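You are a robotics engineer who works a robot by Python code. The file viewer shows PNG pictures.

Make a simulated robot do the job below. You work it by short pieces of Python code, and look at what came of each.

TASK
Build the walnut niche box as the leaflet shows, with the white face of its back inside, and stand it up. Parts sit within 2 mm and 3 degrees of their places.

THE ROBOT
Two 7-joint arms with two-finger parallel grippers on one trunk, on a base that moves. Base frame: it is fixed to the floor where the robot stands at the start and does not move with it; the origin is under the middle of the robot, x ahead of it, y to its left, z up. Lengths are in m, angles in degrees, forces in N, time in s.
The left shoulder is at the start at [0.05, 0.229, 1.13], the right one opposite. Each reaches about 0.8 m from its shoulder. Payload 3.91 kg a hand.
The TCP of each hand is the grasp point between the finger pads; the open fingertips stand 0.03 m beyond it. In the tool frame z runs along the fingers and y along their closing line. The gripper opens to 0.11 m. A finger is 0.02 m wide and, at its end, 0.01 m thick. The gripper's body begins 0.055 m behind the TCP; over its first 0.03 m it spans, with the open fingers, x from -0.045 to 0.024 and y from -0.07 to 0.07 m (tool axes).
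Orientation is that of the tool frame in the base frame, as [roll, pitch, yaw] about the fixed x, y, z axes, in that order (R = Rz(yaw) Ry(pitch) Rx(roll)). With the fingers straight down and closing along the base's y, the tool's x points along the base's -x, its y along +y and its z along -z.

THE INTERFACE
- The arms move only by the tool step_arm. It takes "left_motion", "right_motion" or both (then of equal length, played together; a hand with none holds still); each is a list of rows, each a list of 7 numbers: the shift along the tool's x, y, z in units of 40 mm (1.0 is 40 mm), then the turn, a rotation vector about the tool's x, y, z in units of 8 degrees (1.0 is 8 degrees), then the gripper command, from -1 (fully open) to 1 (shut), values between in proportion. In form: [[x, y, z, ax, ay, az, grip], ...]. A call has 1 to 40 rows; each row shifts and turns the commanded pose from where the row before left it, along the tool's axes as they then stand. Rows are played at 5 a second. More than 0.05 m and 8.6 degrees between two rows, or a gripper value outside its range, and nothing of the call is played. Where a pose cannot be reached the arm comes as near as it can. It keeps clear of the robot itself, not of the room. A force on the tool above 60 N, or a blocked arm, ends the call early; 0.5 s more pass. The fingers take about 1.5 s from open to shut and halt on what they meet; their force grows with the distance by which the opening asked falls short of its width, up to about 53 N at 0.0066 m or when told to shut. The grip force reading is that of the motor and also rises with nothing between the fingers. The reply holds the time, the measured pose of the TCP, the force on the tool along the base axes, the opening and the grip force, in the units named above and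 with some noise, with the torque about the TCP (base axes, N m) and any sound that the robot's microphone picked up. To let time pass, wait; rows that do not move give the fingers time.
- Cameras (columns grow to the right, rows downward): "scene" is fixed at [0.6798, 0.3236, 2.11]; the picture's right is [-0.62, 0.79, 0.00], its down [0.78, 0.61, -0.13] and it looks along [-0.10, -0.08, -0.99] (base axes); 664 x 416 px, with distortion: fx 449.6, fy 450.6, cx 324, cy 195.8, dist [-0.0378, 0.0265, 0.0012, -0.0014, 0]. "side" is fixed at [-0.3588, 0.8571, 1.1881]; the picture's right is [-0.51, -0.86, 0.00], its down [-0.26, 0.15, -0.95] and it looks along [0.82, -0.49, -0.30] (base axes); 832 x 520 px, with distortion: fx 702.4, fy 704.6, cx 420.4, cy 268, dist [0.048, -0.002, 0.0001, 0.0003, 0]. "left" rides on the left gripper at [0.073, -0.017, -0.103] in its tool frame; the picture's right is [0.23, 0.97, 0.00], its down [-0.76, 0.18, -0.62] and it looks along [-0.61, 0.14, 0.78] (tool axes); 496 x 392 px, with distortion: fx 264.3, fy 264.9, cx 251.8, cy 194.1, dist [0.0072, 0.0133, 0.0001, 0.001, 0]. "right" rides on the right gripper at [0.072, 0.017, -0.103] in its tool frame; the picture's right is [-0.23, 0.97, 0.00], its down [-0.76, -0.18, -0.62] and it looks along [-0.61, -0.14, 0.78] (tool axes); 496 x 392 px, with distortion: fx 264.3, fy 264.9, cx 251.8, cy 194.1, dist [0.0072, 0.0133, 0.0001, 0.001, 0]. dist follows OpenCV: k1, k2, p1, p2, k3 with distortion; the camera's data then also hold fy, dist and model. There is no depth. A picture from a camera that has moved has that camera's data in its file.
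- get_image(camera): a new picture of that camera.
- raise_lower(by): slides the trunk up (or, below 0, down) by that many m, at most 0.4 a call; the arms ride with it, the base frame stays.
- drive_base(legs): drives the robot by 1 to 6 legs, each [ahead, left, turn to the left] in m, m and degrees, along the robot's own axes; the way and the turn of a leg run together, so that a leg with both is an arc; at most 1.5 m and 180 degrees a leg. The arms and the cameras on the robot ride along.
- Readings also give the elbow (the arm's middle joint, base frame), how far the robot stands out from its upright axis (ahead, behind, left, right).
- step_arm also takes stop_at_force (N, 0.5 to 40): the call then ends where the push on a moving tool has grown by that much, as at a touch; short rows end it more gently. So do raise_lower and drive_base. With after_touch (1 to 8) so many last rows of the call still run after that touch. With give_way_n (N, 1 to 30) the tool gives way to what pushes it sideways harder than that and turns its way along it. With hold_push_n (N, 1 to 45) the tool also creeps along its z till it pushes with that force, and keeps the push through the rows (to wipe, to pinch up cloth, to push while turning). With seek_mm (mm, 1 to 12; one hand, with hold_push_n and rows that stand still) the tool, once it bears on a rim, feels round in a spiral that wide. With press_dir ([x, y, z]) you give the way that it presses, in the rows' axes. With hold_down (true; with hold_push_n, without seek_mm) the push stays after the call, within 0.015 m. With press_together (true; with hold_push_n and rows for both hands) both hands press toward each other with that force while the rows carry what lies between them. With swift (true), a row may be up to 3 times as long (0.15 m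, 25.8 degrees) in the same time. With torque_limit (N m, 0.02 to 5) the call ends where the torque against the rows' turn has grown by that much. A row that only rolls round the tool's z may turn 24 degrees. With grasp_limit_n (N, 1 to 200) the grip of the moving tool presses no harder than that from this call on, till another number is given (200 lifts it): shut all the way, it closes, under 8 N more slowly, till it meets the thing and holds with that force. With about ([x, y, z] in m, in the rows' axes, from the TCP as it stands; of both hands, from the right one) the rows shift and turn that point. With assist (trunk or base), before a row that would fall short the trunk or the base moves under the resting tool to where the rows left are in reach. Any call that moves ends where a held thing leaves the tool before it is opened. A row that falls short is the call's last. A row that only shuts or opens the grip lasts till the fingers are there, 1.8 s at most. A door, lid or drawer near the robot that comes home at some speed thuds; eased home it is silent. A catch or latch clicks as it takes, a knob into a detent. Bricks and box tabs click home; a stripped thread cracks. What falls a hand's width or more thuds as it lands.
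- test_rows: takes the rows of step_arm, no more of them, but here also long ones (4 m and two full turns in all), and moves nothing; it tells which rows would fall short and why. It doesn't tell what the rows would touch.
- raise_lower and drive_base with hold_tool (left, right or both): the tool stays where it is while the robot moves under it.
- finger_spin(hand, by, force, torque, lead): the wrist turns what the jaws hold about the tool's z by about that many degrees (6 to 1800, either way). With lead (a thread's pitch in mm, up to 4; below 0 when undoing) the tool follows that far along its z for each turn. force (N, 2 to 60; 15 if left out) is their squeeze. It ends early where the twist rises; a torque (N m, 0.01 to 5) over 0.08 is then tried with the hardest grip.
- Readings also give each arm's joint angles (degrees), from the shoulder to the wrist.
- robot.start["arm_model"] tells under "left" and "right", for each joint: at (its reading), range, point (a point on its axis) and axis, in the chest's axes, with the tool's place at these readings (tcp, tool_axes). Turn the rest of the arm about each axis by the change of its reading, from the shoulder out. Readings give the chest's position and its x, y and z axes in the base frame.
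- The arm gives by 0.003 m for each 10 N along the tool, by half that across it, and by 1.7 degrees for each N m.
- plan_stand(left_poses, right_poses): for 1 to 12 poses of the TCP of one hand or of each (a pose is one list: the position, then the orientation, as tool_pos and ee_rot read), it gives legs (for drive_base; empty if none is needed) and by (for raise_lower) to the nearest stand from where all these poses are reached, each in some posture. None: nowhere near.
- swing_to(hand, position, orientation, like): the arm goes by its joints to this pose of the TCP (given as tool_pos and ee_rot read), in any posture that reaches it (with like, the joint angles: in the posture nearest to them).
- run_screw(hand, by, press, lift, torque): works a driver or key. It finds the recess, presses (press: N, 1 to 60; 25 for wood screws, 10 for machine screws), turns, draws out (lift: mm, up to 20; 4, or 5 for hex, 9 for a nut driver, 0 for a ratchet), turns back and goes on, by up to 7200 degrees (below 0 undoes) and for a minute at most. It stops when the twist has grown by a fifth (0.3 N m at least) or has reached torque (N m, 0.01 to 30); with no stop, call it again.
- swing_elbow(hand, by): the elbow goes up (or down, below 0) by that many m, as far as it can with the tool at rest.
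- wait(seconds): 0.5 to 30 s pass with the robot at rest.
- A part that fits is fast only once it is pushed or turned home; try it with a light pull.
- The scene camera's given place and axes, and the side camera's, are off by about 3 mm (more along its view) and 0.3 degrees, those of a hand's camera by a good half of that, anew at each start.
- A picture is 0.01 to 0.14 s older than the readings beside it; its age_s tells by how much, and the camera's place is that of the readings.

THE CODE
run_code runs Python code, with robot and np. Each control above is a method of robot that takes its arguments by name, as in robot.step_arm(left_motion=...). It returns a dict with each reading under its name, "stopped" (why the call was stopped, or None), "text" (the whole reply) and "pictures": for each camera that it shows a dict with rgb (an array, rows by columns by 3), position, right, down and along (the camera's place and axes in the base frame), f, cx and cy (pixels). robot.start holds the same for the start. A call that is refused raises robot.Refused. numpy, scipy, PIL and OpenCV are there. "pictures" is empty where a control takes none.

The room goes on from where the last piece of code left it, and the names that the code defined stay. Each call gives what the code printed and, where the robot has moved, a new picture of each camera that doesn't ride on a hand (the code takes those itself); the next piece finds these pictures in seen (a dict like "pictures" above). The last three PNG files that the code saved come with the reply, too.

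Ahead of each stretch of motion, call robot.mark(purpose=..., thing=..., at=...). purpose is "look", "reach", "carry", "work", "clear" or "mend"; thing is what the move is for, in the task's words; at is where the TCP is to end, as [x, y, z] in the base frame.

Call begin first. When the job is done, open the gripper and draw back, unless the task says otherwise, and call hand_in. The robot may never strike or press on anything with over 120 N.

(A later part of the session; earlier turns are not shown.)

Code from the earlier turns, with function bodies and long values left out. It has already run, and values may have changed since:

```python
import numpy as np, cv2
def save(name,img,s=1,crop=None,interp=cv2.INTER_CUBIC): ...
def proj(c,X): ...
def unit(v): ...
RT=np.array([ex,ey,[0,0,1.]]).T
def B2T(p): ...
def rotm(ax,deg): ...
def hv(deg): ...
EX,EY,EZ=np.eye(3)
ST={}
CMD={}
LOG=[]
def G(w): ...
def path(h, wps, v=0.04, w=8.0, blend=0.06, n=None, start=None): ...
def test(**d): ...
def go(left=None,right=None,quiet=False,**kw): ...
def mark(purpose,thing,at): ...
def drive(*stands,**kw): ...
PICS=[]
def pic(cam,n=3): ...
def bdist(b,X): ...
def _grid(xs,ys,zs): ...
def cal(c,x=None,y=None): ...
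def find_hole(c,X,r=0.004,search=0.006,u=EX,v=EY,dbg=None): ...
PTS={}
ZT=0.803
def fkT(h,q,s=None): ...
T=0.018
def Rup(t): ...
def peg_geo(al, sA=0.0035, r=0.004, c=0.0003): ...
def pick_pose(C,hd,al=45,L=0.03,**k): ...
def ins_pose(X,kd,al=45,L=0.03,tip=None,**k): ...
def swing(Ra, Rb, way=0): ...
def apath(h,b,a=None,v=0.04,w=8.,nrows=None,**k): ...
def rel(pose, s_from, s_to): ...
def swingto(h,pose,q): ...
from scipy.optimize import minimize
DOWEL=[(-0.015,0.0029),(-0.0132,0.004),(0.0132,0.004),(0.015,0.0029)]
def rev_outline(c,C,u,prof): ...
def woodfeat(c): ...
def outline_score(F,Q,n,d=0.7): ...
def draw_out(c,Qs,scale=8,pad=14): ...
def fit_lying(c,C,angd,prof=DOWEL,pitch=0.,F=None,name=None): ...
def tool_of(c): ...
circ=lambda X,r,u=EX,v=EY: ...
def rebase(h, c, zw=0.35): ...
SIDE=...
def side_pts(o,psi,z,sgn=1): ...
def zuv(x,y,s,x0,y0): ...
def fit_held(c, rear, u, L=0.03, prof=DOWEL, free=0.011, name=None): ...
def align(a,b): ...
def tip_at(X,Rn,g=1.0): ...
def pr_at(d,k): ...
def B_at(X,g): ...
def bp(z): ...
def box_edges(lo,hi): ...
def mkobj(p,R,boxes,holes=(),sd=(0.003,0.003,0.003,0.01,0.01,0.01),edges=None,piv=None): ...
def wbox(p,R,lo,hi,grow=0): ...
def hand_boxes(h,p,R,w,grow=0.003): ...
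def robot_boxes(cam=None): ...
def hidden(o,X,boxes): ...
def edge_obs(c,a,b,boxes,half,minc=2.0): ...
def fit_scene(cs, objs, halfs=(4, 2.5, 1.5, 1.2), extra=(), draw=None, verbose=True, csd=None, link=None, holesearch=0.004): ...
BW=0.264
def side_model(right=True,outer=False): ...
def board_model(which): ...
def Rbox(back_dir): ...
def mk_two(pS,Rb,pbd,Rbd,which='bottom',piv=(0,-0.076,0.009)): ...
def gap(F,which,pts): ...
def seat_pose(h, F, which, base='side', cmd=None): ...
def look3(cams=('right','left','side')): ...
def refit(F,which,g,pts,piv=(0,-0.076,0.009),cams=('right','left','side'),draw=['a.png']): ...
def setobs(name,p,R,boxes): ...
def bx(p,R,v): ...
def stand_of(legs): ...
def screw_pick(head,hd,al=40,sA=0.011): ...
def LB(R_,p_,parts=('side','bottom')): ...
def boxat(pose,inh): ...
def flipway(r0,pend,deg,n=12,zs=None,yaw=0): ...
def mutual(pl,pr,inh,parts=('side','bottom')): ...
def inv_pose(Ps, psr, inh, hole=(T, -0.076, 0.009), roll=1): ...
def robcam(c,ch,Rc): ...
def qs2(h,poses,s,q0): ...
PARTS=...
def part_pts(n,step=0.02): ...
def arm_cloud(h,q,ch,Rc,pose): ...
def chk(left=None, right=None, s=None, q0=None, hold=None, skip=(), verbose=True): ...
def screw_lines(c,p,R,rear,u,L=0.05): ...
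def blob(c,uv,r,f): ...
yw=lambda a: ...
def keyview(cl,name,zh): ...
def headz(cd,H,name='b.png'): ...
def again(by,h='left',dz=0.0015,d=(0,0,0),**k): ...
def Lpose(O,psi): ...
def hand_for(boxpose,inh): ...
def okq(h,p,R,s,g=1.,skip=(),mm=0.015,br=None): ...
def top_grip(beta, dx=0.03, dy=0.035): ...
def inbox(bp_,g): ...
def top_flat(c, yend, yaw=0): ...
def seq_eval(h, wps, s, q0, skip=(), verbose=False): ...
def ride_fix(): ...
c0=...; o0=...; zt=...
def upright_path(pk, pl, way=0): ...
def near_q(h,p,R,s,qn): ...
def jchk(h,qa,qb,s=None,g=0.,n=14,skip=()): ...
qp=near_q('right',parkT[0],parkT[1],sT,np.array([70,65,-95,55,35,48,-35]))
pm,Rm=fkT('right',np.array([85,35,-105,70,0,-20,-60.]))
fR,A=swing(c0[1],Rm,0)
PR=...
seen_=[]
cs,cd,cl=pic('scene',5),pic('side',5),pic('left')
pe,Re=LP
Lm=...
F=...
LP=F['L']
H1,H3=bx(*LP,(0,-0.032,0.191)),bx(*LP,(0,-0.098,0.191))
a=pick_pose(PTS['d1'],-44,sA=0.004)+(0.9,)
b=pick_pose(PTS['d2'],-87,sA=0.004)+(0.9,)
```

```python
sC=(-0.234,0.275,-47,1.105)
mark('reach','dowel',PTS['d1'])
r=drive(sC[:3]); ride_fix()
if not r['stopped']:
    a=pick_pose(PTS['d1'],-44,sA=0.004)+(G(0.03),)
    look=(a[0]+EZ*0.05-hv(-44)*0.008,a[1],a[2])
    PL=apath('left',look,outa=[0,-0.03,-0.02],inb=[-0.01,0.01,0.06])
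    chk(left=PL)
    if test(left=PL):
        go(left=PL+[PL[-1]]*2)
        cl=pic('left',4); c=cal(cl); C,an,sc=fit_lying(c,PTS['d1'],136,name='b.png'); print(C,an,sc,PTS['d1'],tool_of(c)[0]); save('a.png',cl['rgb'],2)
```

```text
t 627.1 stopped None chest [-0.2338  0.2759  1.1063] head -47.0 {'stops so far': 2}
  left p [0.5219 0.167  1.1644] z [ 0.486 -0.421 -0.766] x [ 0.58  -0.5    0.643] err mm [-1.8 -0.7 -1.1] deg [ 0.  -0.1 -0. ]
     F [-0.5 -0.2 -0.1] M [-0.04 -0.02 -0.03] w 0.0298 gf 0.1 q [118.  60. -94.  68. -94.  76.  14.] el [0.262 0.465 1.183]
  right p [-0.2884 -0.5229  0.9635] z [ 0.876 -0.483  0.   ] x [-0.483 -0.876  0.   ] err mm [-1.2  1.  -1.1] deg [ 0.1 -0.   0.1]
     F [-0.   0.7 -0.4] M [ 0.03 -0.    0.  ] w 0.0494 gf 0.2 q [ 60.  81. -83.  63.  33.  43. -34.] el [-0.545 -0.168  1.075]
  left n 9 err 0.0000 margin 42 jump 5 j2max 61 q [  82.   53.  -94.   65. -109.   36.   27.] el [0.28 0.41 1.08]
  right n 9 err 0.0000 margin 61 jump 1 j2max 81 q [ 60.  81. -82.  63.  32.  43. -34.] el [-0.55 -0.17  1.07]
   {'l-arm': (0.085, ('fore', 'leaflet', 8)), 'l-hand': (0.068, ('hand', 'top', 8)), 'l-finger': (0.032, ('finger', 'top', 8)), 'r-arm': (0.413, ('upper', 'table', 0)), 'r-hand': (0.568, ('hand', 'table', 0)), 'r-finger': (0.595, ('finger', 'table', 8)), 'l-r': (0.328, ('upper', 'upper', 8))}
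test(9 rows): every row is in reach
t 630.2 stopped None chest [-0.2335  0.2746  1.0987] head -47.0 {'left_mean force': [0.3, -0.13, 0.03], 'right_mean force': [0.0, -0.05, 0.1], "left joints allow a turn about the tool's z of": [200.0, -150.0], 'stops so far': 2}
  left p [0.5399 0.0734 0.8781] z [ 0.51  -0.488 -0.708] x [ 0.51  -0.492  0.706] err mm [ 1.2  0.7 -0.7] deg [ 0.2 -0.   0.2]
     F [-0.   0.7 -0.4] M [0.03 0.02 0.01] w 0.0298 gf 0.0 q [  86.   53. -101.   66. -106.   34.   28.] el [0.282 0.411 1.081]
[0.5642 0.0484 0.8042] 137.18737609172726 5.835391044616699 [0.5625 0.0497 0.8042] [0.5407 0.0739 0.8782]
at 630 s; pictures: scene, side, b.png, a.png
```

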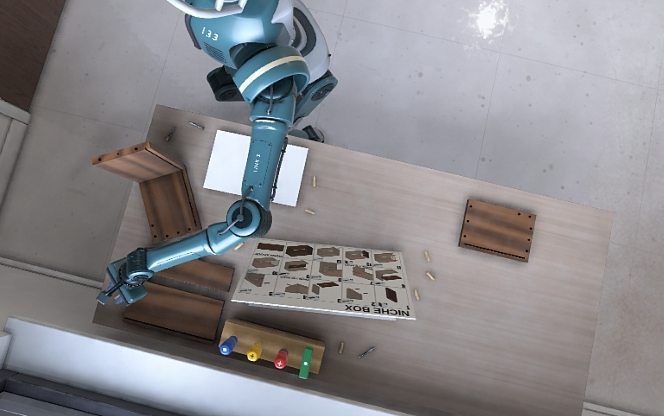

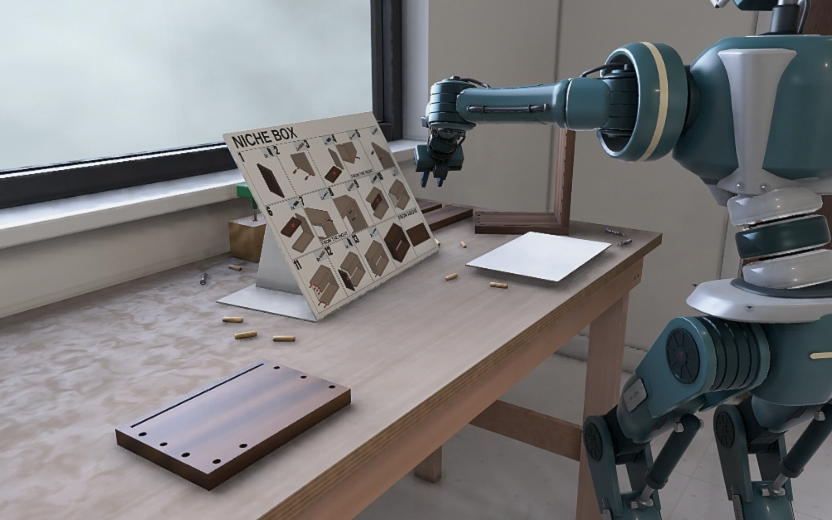

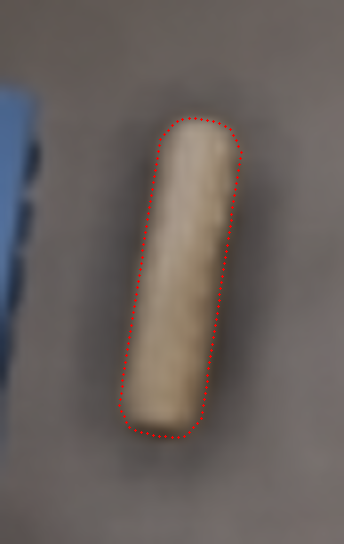

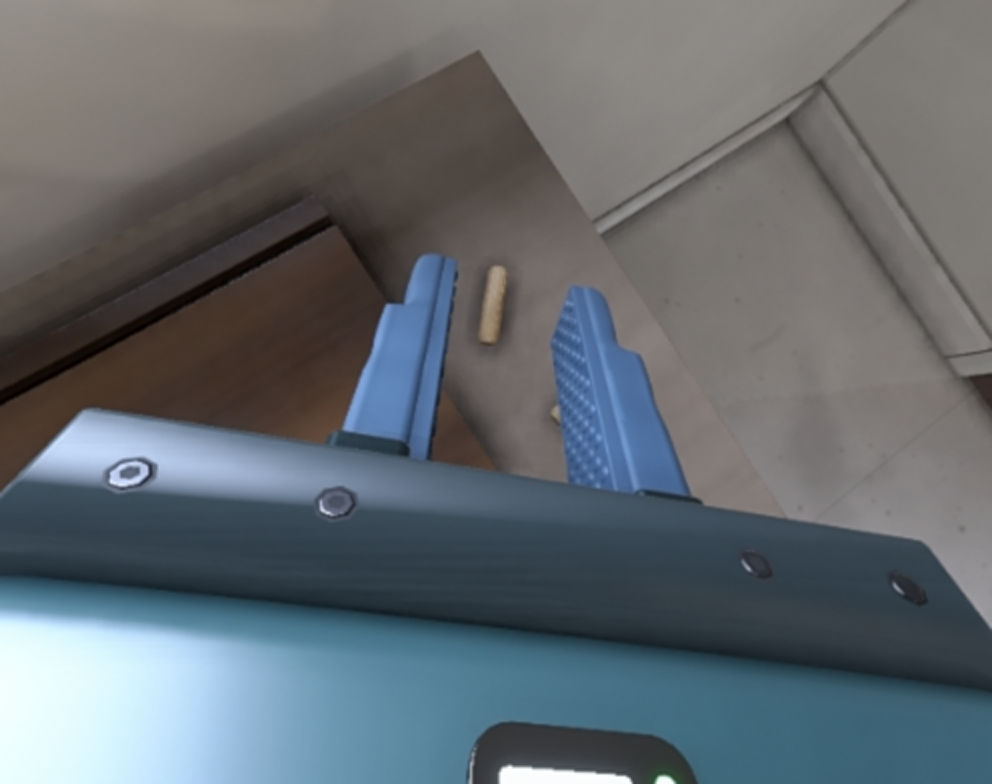

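```python
def flat_pose(cx,yend,yaw,which='top'):
    R=rotm(EZ,yaw)@np.array([EY,EX,-EZ]).T; return np.array([cx,yend,ZT+0.009])-R@np.array([-BW,-0.061,0.191]),R
cs0=[p for p in PICS if p['name']=='scene' and abs(p['t']-603)<1][-1] if any(p['name']=='scene' and abs(p['t']-603)<1 for p in PICS) else None
cs=pic('scene',4)
Tm=mkobj(*flat_pose(0.568,0.084,0),[PARTS['top']],piv=(-BW/2,-0.061,0.191),sd=(0.003,0.003,0.0002,0.001,0.001,0.02))
Ft,cc=fit_scene([cl,cs],{'top':Tm},halfs=(6,4,2.5,1.5),draw=['a.png','b.png'],csd={'scene':[0.0005]*3+[0.0002]*3})
TP=Ft['top']; print([bx(*TP,v).round(4) for v in ((-BW,-0.122,0.182),(-BW,0,0.182),(0,-0.122,0.182),(0,0,0.182))])
off=cc[0]['position']-cal(cl)['position']; bT=wbox(*TP,*PARTS['top'])
for al in (45,42,40):
    p,R=pick_pose(C+off,-42.8,al=al,sA=0.004)
    for w_ in (0.018,0.015):
        Fp=np.vstack([_grid([-0.01],[k*(w_/2+0.01) for k in (1,-1)],np.linspace(0.008,0.03,12)),_grid([-0.011],[k*(w_/2+0.016) for k in (1,-1)],np.linspace(-0.03,0.008,20))])
        print(al,w_,bdist(bT,Fp@R.T+p).min().round(4))
```

```text
top moved [ 1.4 -0.5 -0. ] [ 0.   -0.   -0.66] sd [0.5 0.5 0.2] [0.06 0.06 0.14]
 cams [('left', [0.9, 0.3, 0.4]), ('scene', [-0.4, -0.1, -0.1])]
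 fits [('left', 'top', 15, 0.1), ('scene', 'top', 22, 0.9)]
[array([0.5069, 0.0843, 0.8182]), array([0.6289, 0.0829, 0.8182]), array([0.51  , 0.3482, 0.8183]), array([0.632 , 0.3468, 0.8183])]
45 0.018 -0.002
45 0.015 -0.001
42 0.018 -0.0014
42 0.015 -0.0003
40 0.018 -0.0011
40 0.015 0.0001
at 630 s; pictures: a.png, b.png
```

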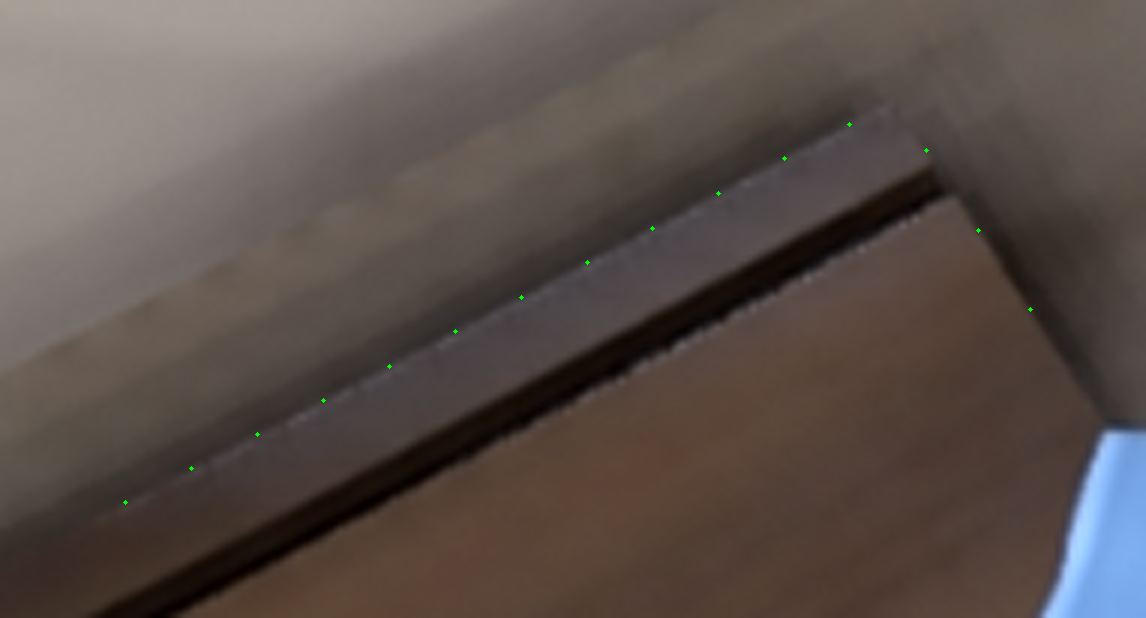

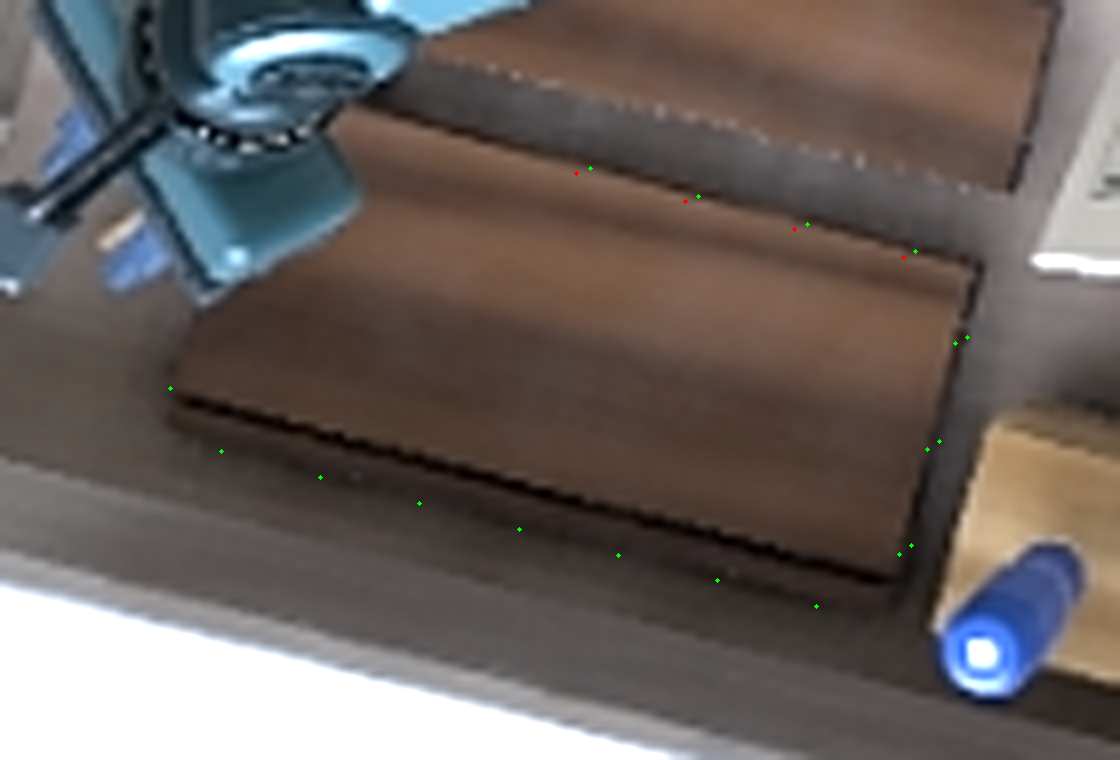

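```python
def offs(h,c):
    # what to add to a pose measured in picture c to get the command for it
    tp,tR=tool_of(cal(c)); d=CMD[h][0]-tp; d[2]=CMD[h][0][2]-(tp[2]+ST[h]['p'][2])/2
    return d
AD=41; hd=-42.8
p,R=pick_pose(C+offs('left',cl)+hv(hd-90)*0.0018,hd,al=AD,sA=0.0045); gw=G(0.0155)
PL=path('left',[(p+EZ*0.018,R,gw),(p,R,gw)],v=0.016,blend=0.01)
mark('reach','dowel',p)
r=go(left=PL+[PL[-1]]*2)
Fm=np.array(r['left_mean force'])@RT; print('F',Fm)
cl2=pic('left',2); save('a.png',cl2['rgb'],5,crop=(180,70,330,220))
```

```text
t 631.6 stopped None chest [-0.2335  0.2746  1.0987] head -47.0 {'left_mean force': [0.11, -0.05, -0.41], 'right_mean force': [-0.29, 0.23, -0.11], "left joints allow a turn about the tool's z of": [190.0, -150.0], 'stops so far': 2}
  left p [0.5457 0.0625 0.8306] z [ 0.48  -0.452 -0.752] x [ 0.551 -0.513  0.659] err mm [1.3 1.2 0.2] deg [-0.2 -0.  -0.3]
     F [-1.1  0.1 -0.4] M [0.02 0.   0.02] w 0.0155 gf 0.0 q [  81.   46. -100.   55. -100.   34.   22.] el [0.273 0.373 1.063]
F [ 0.0788 -0.0916 -0.41  ]
at 632 s; pictures: scene, side, a.png
```

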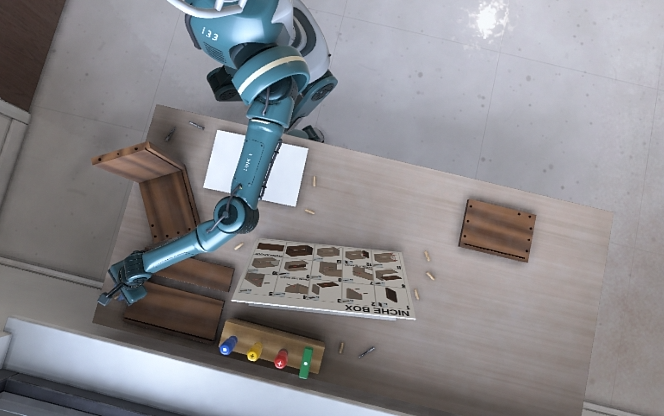

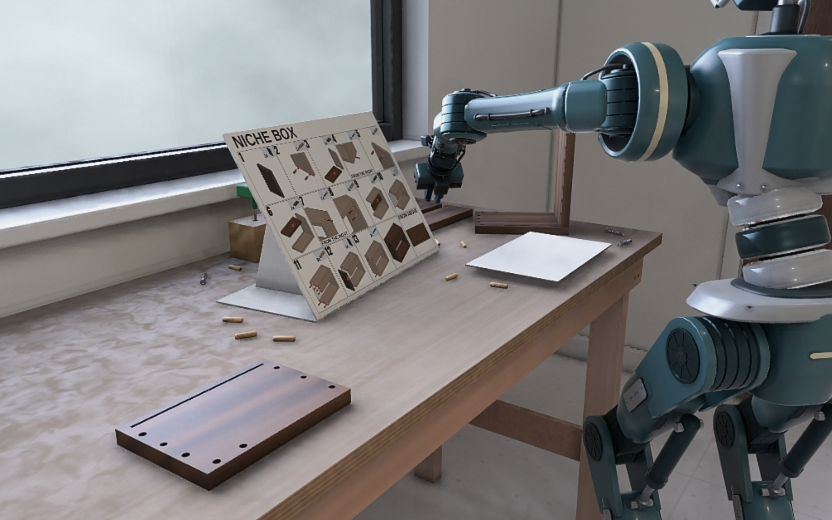

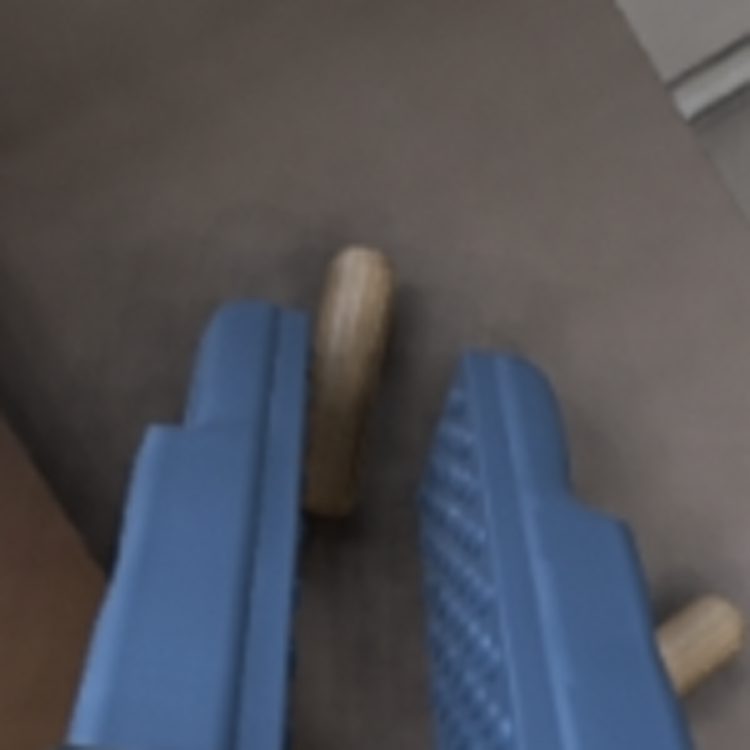

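```python
def sA_of(c,C0,hd):
    cc_=cal(c); C2,an,sc=fit_lying(cc_,C0,hd); tp,tR=tool_of(cc_)
    corner=tp+tR@[-0.01,0,0.03]; h_=hv(hd); return 0.015-(C2-corner)@h_,(C2-corner)@hv(hd+90),corner[2]-ZT,an
print(sA_of(cl2,C,hd))
sA,lat,_,_=sA_of(cl2,C,hd)
c0=CMD['left']; dsh=hv(hd)*np.clip(0.0045-sA,-0.0015,0.0015)-EZ*0.0013
PL=[(c0[0]+dsh+hv(hd+90)*lat*0.5,c0[1],G(0.0115)),(c0[0]+dsh+hv(hd+90)*lat,c0[1],G(0.0115))]
go(left=PL+[(PL[-1][0],c0[1],1.)]*3)
sA=sA+dsh@hv(hd); rear,u=peg_geo(AD,sA=sA); print(sA,rear,u)
kd=-90; i1=ins_pose(H3+EZ*0.012,kd,al=AD,sA=sA)+(1.,)
PL=apath('left',i1,outa=[0,0,0.11],inb=[0.02,0,0.12])
chk(left=PL); test(left=PL)
```

```text
(np.float64(0.004640342905719491), np.float64(0.0021109011990995416), np.float64(0.0006626714790046728), np.float64(-40.818165275682176))
t 633.0 stopped None chest [-0.2337  0.2747  1.0987] head -47.0 {'left_mean force': [0.68, 0.65, 2.2], 'right_mean force': [-0.03, 0.4, 0.23], "left joints allow a turn about the tool's z of": [190.0, -150.0], 'stops so far': 2}
  left p [0.5465 0.0643 0.8286] z [ 0.481 -0.45  -0.752] x [ 0.551 -0.513  0.659] err mm [ 0.8  1.3 -0.5] deg [-0.2 -0.1 -0.2]
     F [ 1.1 -1.   3.3] M [ 0.02 -0.07  0.02] w 0.006 gf 52.8 q [  81.   46. -100.   55. -101.   33.   22.] el [0.273 0.374 1.058]
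0.0045 [-0.011   0.      0.0243] [0.7547 0.     0.6561]
  left n 21 err 0.0000 margin 40 jump 7 j2max 83 q [ 65.  83. -82. 100. -60.  33. 131.] el [0.23 0.56 1.08]
  right n 21 err 0.0000 margin 62 jump 1 j2max 82 q [ 59.  82. -81.  64.  31.  42. -32.] el [-0.55 -0.17  1.07]
   {'l-arm': (0.039, ('fore', 'leaflet', 20)), 'l-hand': (0.041, ('hand', 'top', 0)), 'l-finger': (0.017, ('finger', 'top', 0)), 'r-arm': (0.408, ('upper', 'table', 0)), 'r-hand': (0.568, ('hand', 'table', 0)), 'r-finger': (0.595, ('finger', 'table', 20)), 'l-r': (0.328, ('upper', 'upper', 0))}
test(21 rows): every row is in reach
at 633 s; pictures: scene, side
```

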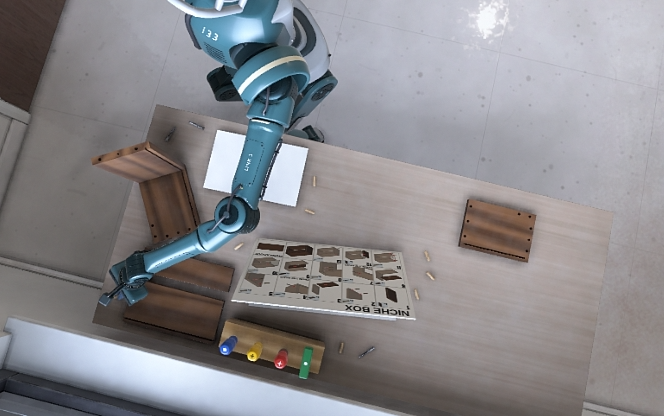

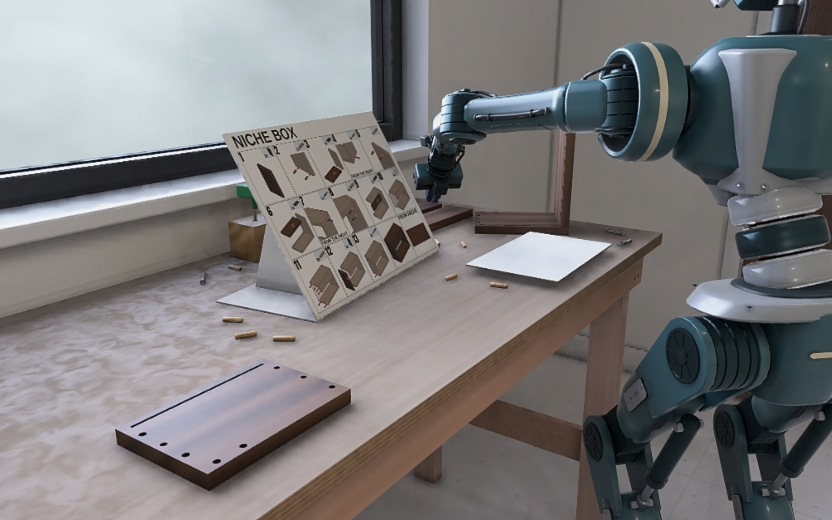

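```python
mark('carry','dowel',i1[0]-EZ*0.024)
go(left=PL+[PL[-1]]*2)
def peg_check(h,Hn,model_holes,kd,name='a.png',rear_=None,u_=None,boxes=None):
    # hole and dowel tip in one picture of the hand's own camera
    cl=pic(h,4); c=cal(cl); tp,tR=tool_of(c); rr=rear if rear_ is None else rear_; uu=u if u_ is None else u_
    Hs_=[]; 
    for X in model_holes:
        uv=proj(c,X)
        if 12<uv[0]<484 and 12<uv[1]<200:
            Xh,r_,ct=find_hole(c,X,search=0.004); Hs_.append((X,Xh,r_,ct)); print('  hole',X.round(4),'seen at',((Xh-X)*1e3).round(1),'r %.4f ct %.0f'%(r_,ct))
    Xh=[x[1] for x in Hs_ if np.linalg.norm(x[0]-Hn)<1e-6][0]
    tip=tp+tR@(rr+0.03*uu); d=Xh-tip
    save(name,draw_out(c,[rev_outline(c,tp+tR@(rr+0.015*uu),tR@uu,DOWEL)[0],proj(c,circ(Xh,0.004))],scale=12))
    print('  tip',tip,'hole',Xh,'lat %.1f along %.1f height %.1f'%(d@hv(kd+90)*1e3,d@hv(kd)*1e3,-d[2]*1e3),'axis',(tR@uu).round(3),'CMD tip',CMD[h][0]+CMD[h][1]@(rr+0.03*uu),'read tip',ST[h]['p']+ST[h]['R']@(rr+0.03*uu))
    return cl,d
holesL=[bx(*LP,(0,-a_,b_)) for k_,(a_,b_) in SIDE.items() if k_ in '1345']
cl,d=peg_check('left',H3,holesL,kd)
print(fit_held(cl,rear,u,name='b.png'))
```

```text
t 637.7 stopped None chest [-0.2331  0.2753  1.0966] head -47.0 {'left_mean force': [0.62, 0.03, -0.69], 'right_mean force': [0.16, -0.46, 0.13], "left joints allow a turn about the tool's z of": [300.0, -40.0], 'stops so far': 2}
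  left p [0.3683 0.1719 0.8691] z [-0.002 -0.756 -0.655] x [ 0.003  0.655 -0.756] err mm [-0.1  2.8  1.2] deg [-0.1 -0.1 -0.2]
     F [-0.1 -0.9  0.7] M [-0.03 -0.02 -0.01] w 0.006 gf 52.6 q [ 76.  83. -94. 100. -57.  33. 129.] el [0.228 0.565 1.085]
  hole [0.3355 0.2008 0.8183] seen at [1.7 1.2 0. ] r 0.0035 ct 57
  hole [0.3684 0.1435 0.8182] seen at [1.5 2.2 0. ] r 0.0035 ct 59
  hole [0.3771 0.1105 0.8182] seen at [-0.5  2.7  0. ] r 0.0039 ct 25
  hole [0.3493 0.0945 0.8182] seen at [2.  2.7 0. ] r 0.0036 ct 51
  tip [0.3694 0.1449 0.8298] hole [0.3699 0.1457 0.8182] lat 0.5 along -0.9 height 11.5 axis [ 0.002  0.001 -1.   ] CMD tip [0.3684 0.1435 0.8302] read tip [0.3682 0.1463 0.8315]
held: lean 0.9 deg axial 0.6 lateral -0.0 mm
(array([0.0122, 0.0004, 0.0444]), array([0.7546, 0.0163, 0.656 ]))
at 638 s; pictures: scene, side, a.png, b.png
```

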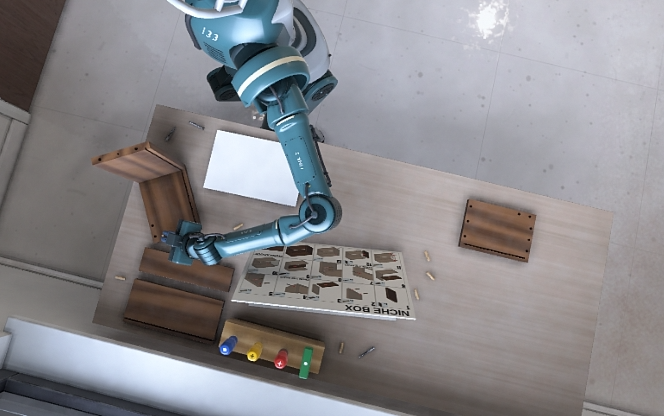

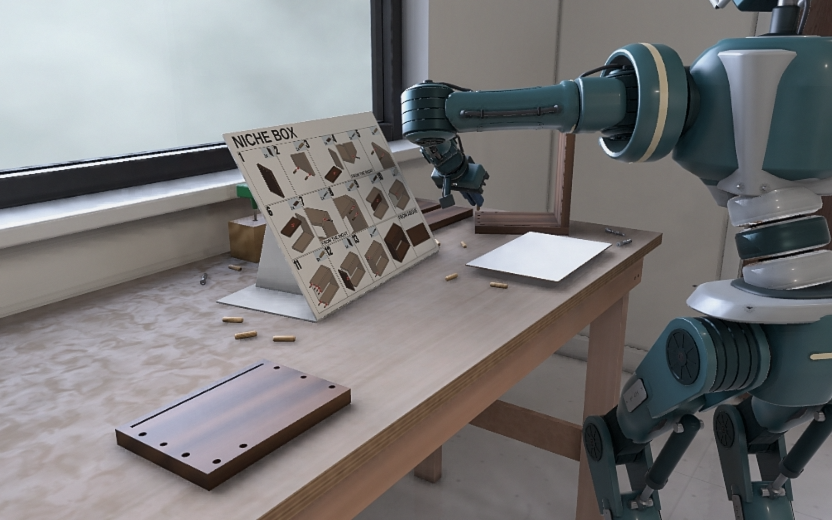

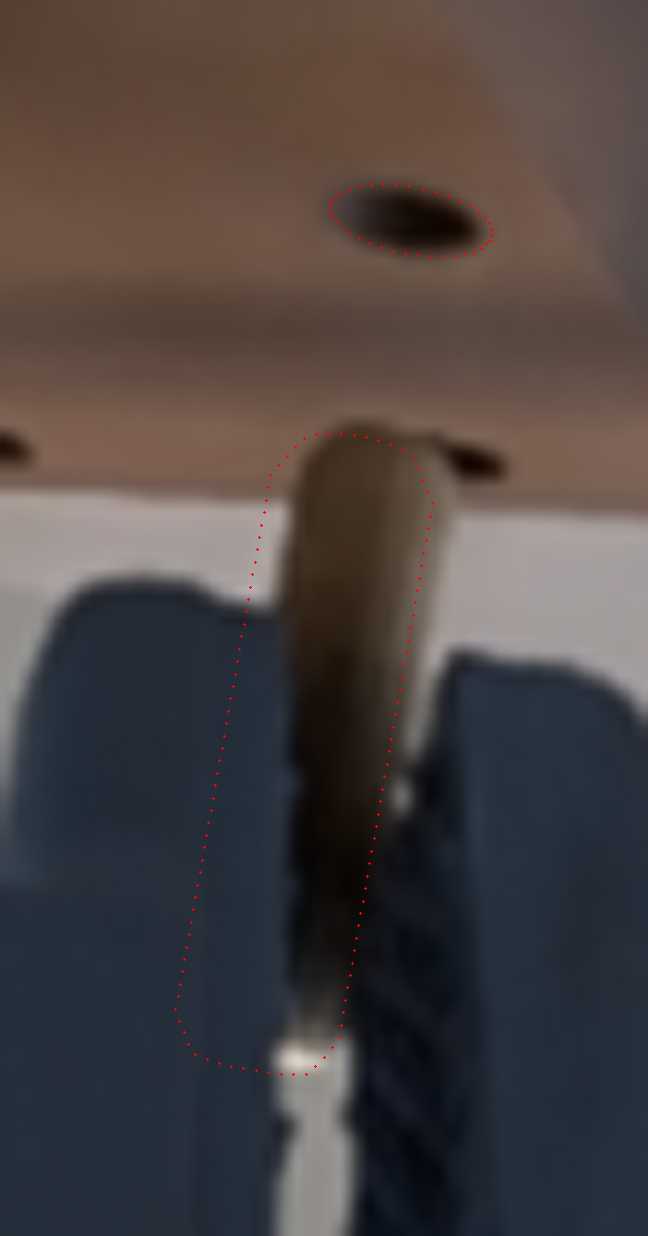

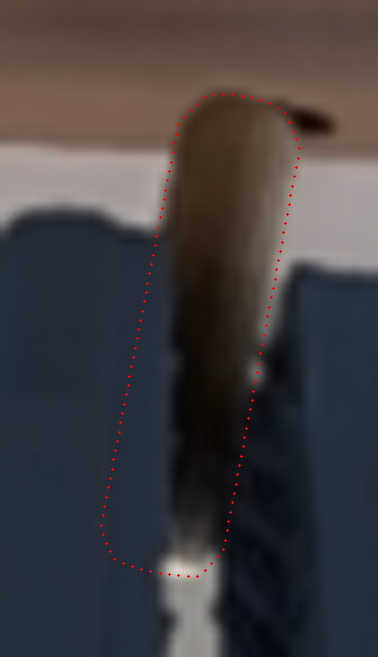

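```python
def enter(h,kd,lat,along,height,depth=0.005):
    c0=CMD[h]; p0=c0[0]+hv(kd+90)*lat+hv(kd)*along; face=p0-EZ*height
    P=[(p0-EZ*height*0.3,c0[1],1.),(p0-EZ*height*0.7,c0[1],1.)]+[(face-EZ*d_,c0[1],1.) for d_ in (-0.001,0.001,0.003,depth)]
    r=go(**{h:P+[P[-1]]*2}); Fm=np.array(r[h+'_mean force'])@RT
    print('F lat %.1f along %.1f up %.1f'%(Fm@hv(kd+90),Fm@hv(kd),Fm[2])); return face,Fm
mark('work','dowel',CMD['left'][0]-EZ*0.024)
face,Fm=enter('left',kd,-0.0005,0.0011,0.0118)
cl=pic('left',2); save('a.png',cl['rgb'],8,crop=(200,80,310,200))
```

```text
t 639.4 stopped None chest [-0.235   0.2747  1.1018] head -47.0 {'left_mean force': [-0.62, 0.77, 4.73], 'right_mean force': [-0.5, -0.33, -0.4], "left joints allow a turn about the tool's z of": [300.0, -50.0], 'stops so far': 2}
  left p [0.3693 0.1681 0.8534] z [-0.003 -0.756 -0.655] x [ 0.004  0.655 -0.756] err mm [1.4 0.1 2.3] deg [-0.1 -0.1 -0.3]
     F [-0.1  0.7  5.6] M [-0.04  0.08 -0.02] w 0.006 gf 52.7 q [ 74.  82. -95.  98. -54.  30. 125.] el [0.233 0.556 1.082]
F lat -0.2 along -1.0 up 4.7
at 639 s; pictures: scene, side, a.png
```

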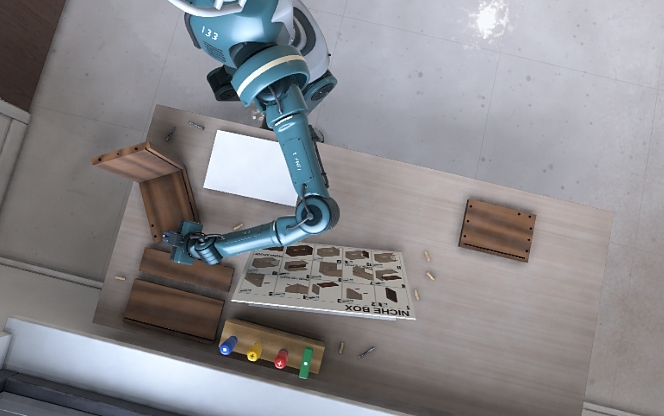

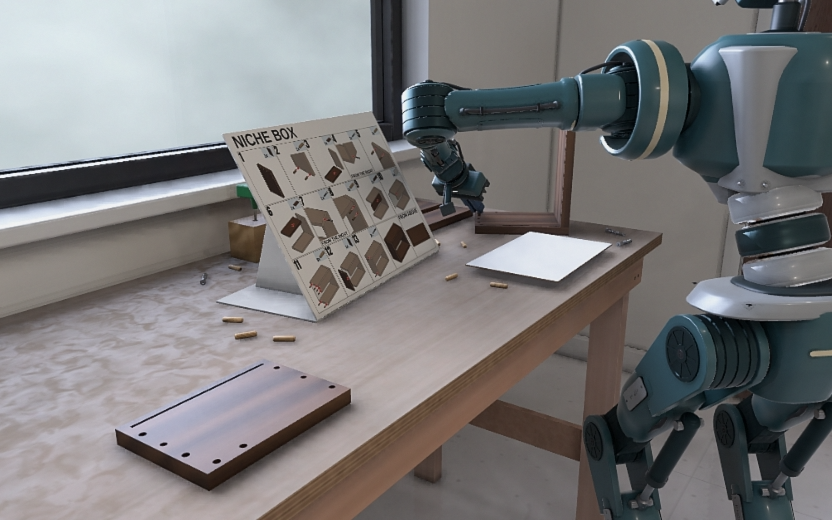

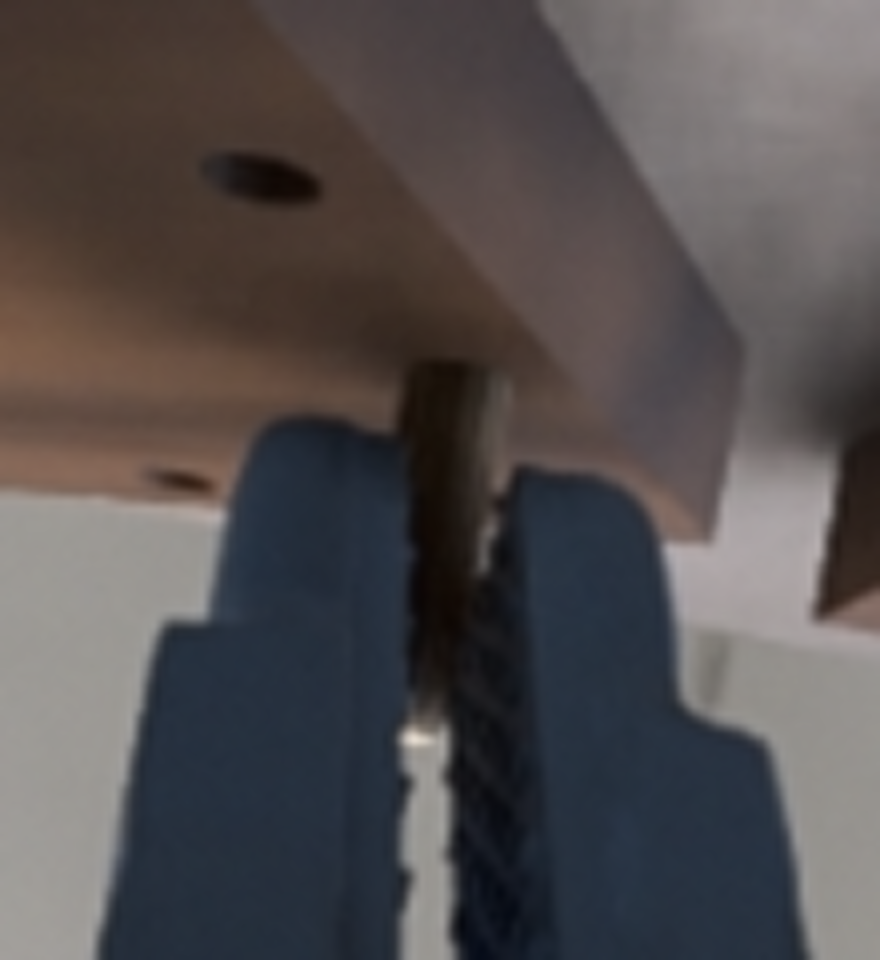

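```python
def push_to(h,dz,dxy=(0,0,0),n=4,g=1.):
    c0=CMD[h]; P=[(c0[0]+f_*(np.array(dxy)-EZ*dz),c0[1],g) for f_ in np.linspace(0,1,n+1)[1:]]
    r=go(**{h:P+[P[-1]]*2},quiet=True); Fm=np.array(r[h+'_mean force'])@RT
    print('F',Fm.round(1),'p',ST[h]['p'],'M',ST[h]['M'].round(2),'w',ST[h]['w'],'cmd',CMD[h][0],r['stopped'],{k:v for k,v in r.items() if 'sound' in k or 'heard' in k}); return Fm
Fm=push_to('left',0.012,hv(kd)*-0.0015)
tipz_=lambda h:(ST[h]['p']+ST[h]['R']@(rear+0.0305*u))[2]-ZT-T
print('depth',tipz_('left'))
Fm=push_to('left',0.011,Fm*[1,1,0]*0.0006*1.6+hv(kd)*-0.0012)
print('depth',tipz_('left'))
cl=pic('left',2); save('a.png',cl['rgb'],8,crop=(200,80,310,200))
```

```text
F [-3.  -0.3 15.1] p [0.3685 0.1693 0.8463] M [-0.37  0.08 -0.09] w 0.006 cmd [0.3679 0.1695 0.8391] None {}
depth -0.009546653479902339
F [ 0.5  0.8 28.4] p [0.3694 0.1693 0.8441] M [-0.51  0.03 -0.02] w 0.006 cmd [0.365  0.1704 0.8281] None {}
depth -0.01136965379984765
at 642 s; pictures: scene, side, a.png
```

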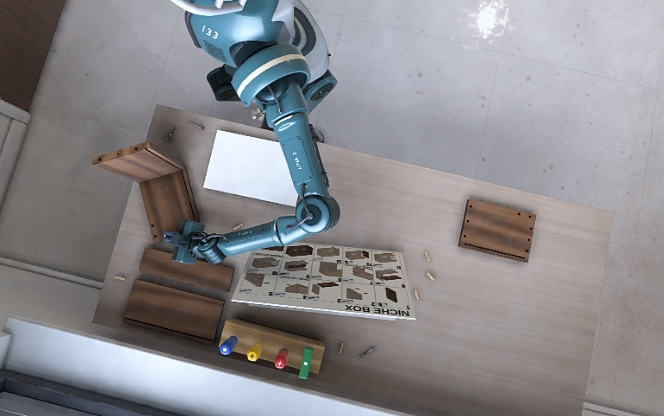

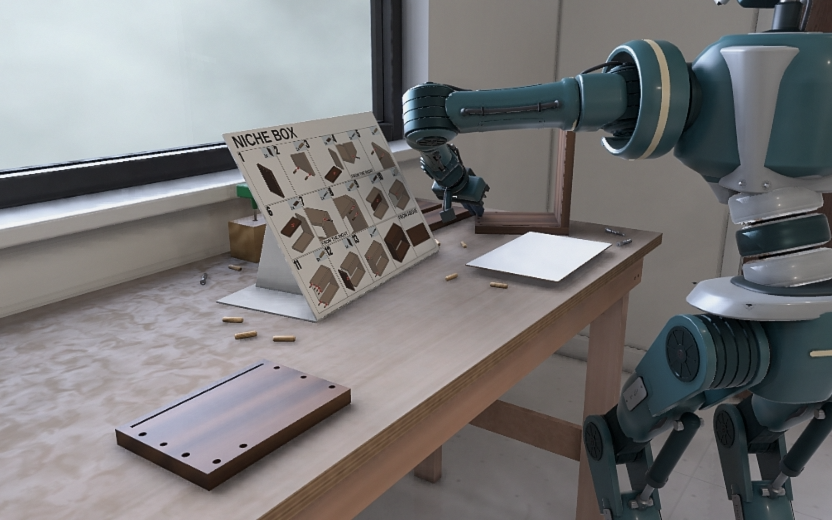

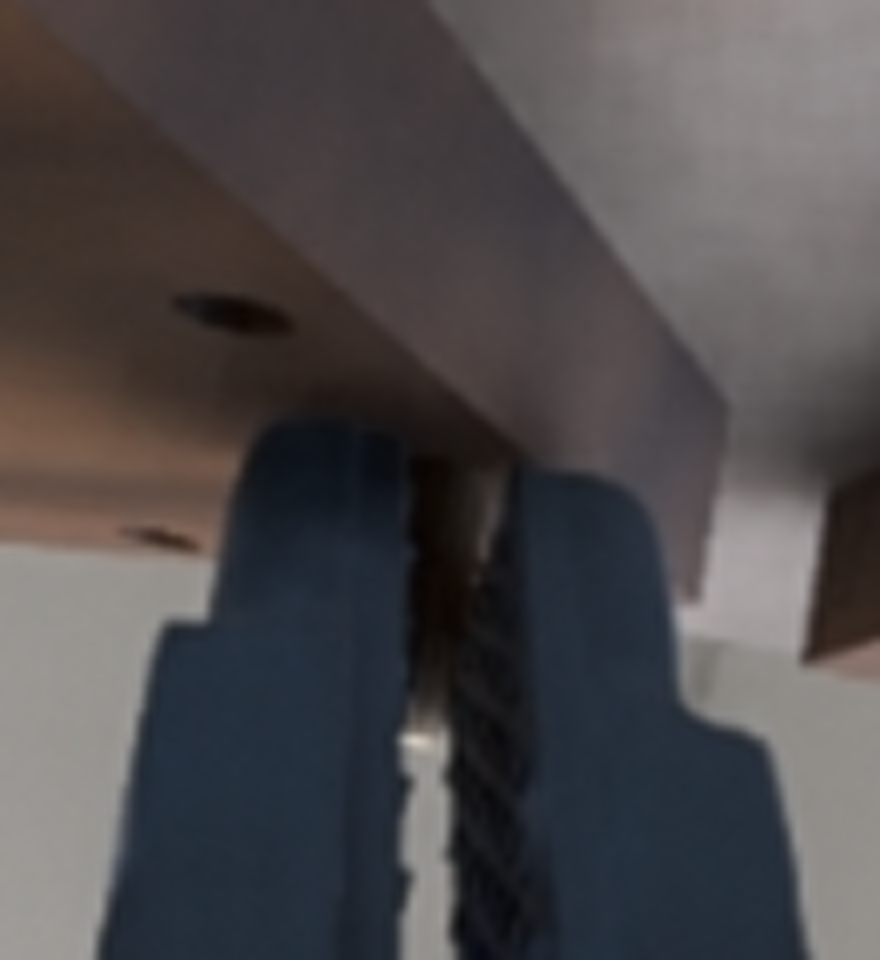

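```python
rest=face-EZ*0.0105
def release_peg(h,rest,w=0.02):
    R=CMD[h][1]; c0=CMD[h][0]
    return [(c0+(rest-c0)*0.55,R,1.),(rest,R,1.),(rest+EZ*0.001,R,G(w)),(rest+EZ*0.003,R,G(w)),(rest+EZ*0.01,R,G(w))]
PL=release_peg('left',rest); PL+=[(rest+EZ*0.022-hv(kd)*0.003,PL[0][1],G(0.03)),(rest+EZ*0.03-hv(kd)*0.005,PL[0][1],G(0.03))]
mark('clear','dowel',PL[-1][0])
go(left=PL+[PL[-1]]*2)
def proud(h,Hn,name='a.png',rows=None):
    cl=pic(h,4); c=cal(cl); Fw=woodfeat(c)
    def pose(x): 
        uu=unit([x[3]*0.02,x[4]*0.02,1]); return Hn+np.array([x[0],x[1],0])*1e-3,uu,x[2]*1e-3
    def prof(Lp): return [(0,0.004),(Lp-0.0018,0.004),(Lp,0.0029)]
    def f(x):
        X,uu,Lp=pose(x); return -outline_score(Fw,*rev_outline(c,X,uu,prof(Lp)))+0.01*(x[3]**2+x[4]**2)+0.002*(x[0]**2+x[1]**2)
    r=min((minimize(f,x0,method='Nelder-Mead',options=dict(xatol=0.02,fatol=1e-4,maxfev=800,initial_simplex=np.array(x0)+np.vstack([np.zeros(5),0.8*np.eye(5)]))) for x0 in ([0,0,18,0,0],[1.5,1.5,18,0,0],[-1.5,1.5,19,0,0],[1.5,-1.5,19,0,0])),key=lambda r:r.fun)
    X,uu,Lp=pose(r.x); save(name,draw_out(c,[rev_outline(c,X,uu,prof(Lp))[0]],scale=12)); print('proud %.1f'%(Lp*1e3),'base',r.x[:2].round(1),'lean',(r.x[3:]*1.15).round(1)); return cl
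cl=proud('left',H3)
```

```text
t 644.5 stopped None chest [-0.234   0.2746  1.1025] head -47.0 {'left_mean force': [-0.07, -0.19, -0.26], 'right_mean force': [0.02, 0.0, 0.03], "left joints allow a turn about the tool's z of": [300.0, -40.0], 'stops so far': 2}
  left p [0.3695 0.1738 0.8744] z [ 0.005 -0.755 -0.656] x [ 0.002  0.656 -0.755] err mm [ 1.6  0.9 -1.2] deg [-0.  -0.3  0.1]
     F [ 0.1 -0.3 -0.2] M [-0.01 -0.02 -0.01] w 0.0299 gf 0.1 q [ 76.  84. -93. 100. -58.  33. 130.] el [0.227 0.566 1.088]
proud 19.4 base [0.3 1.6] lean [-0.2  0.2]
at 645 s; pictures: scene, side, a.png
```

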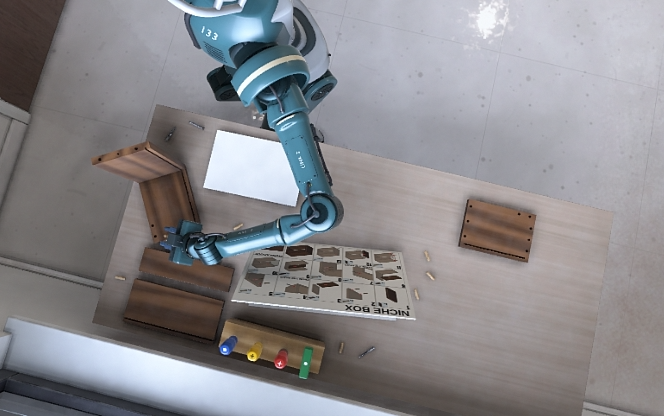

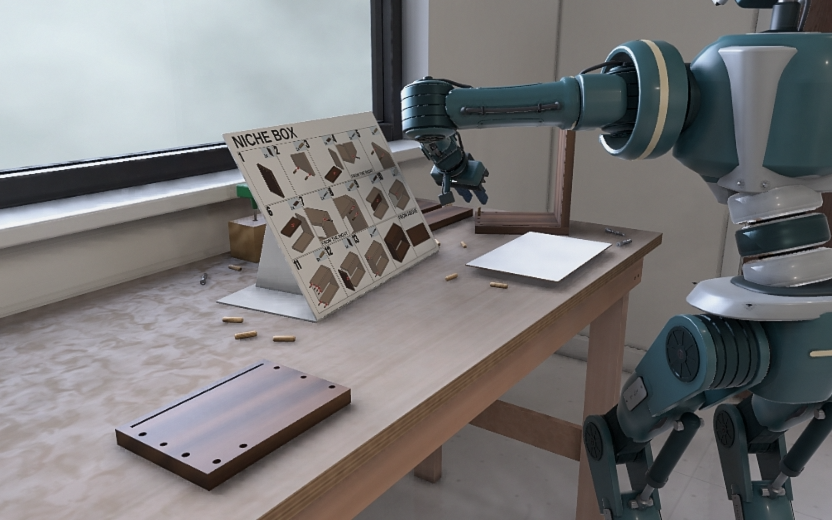

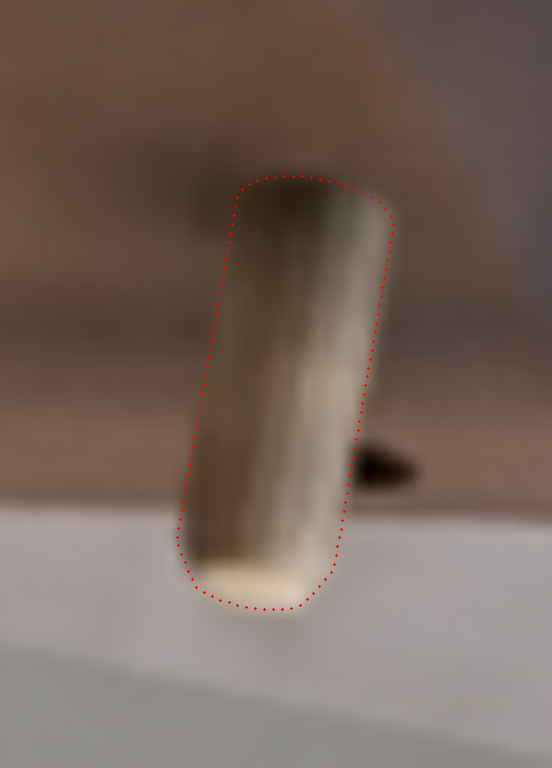

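```python
BT=np.array([0.01,0,0.03])
def tap_home(h,Xtop,cl_,comp,N=28,g=G(0.0)):
    # Xtop: top of the dowel as measured in picture cl_
    R=CMD[h][1]; p=np.asarray(Xtop)+offs(h,cl_)-R@BT
    P=[(CMD[h][0]*0.4+0.6*(p+EZ*0.009),R,1.),(p+EZ*0.007,R,1.),(p+EZ*0.003,R,1.)]
    ex=N*0.00062+0.001; P+=[(p+f_*(np.array(comp)-EZ*ex),R,1.) for f_ in (0.05,0.25,0.5,0.75,1,1,1)]
    mark('work','dowel',p); r=go(**{h:P},quiet=True); Fm=np.array(r[h+'_mean force'])@RT
    print('F',Fm.round(1),'corner',ST[h]['p']+ST[h]['R']@BT,'M',ST[h]['M'].round(2)); return p
pt=tap_home('left',H3+[0.0003,0.0016,0.0194],cl,(-0.003,0.0022,0))
Rc_=CMD['left'][1]; PL=[(pt-EZ*0.008,Rc_,1.),(pt+EZ*0.003,Rc_,1.),(pt+EZ*0.012-hv(kd)*0.008,Rc_,G(0.03)),(pt+EZ*0.02-hv(kd)*0.012,Rc_,G(0.03))]
mark('clear','dowel',PL[-1][0]); go(left=PL+[PL[-1]]*2)
cl=proud('left',H3)
```

```text
F [ 1.1  0.7 26.3] corner [0.3695 0.1447 0.8352] M [-0.43 -0.03 -0.04]
t 647.9 stopped None chest [-0.2345  0.2748  1.1017] head -47.0 {'left_mean force': [0.18, -0.1, -0.1], 'right_mean force': [0.03, -0.04, -0.03], "left joints allow a turn about the tool's z of": [300.0, -40.0], 'stops so far': 2}
  left p [0.3694 0.1718 0.8851] z [-0.    -0.756 -0.655] x [ 0.003  0.655 -0.756] err mm [ 1.   0.5 -0.8] deg [-0.1 -0.1 -0.1]
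     F [ 0.4  0.5 -0.4] M [-0.   -0.01 -0.01] w 0.0302 gf 0.0 q [ 76.  84. -92. 101. -59.  34. 132.] el [0.227 0.564 1.089]
proud 17.7 base [1.8 1.5] lean [-0.5 -0.1]
at 648 s; pictures: scene, side, a.png
```

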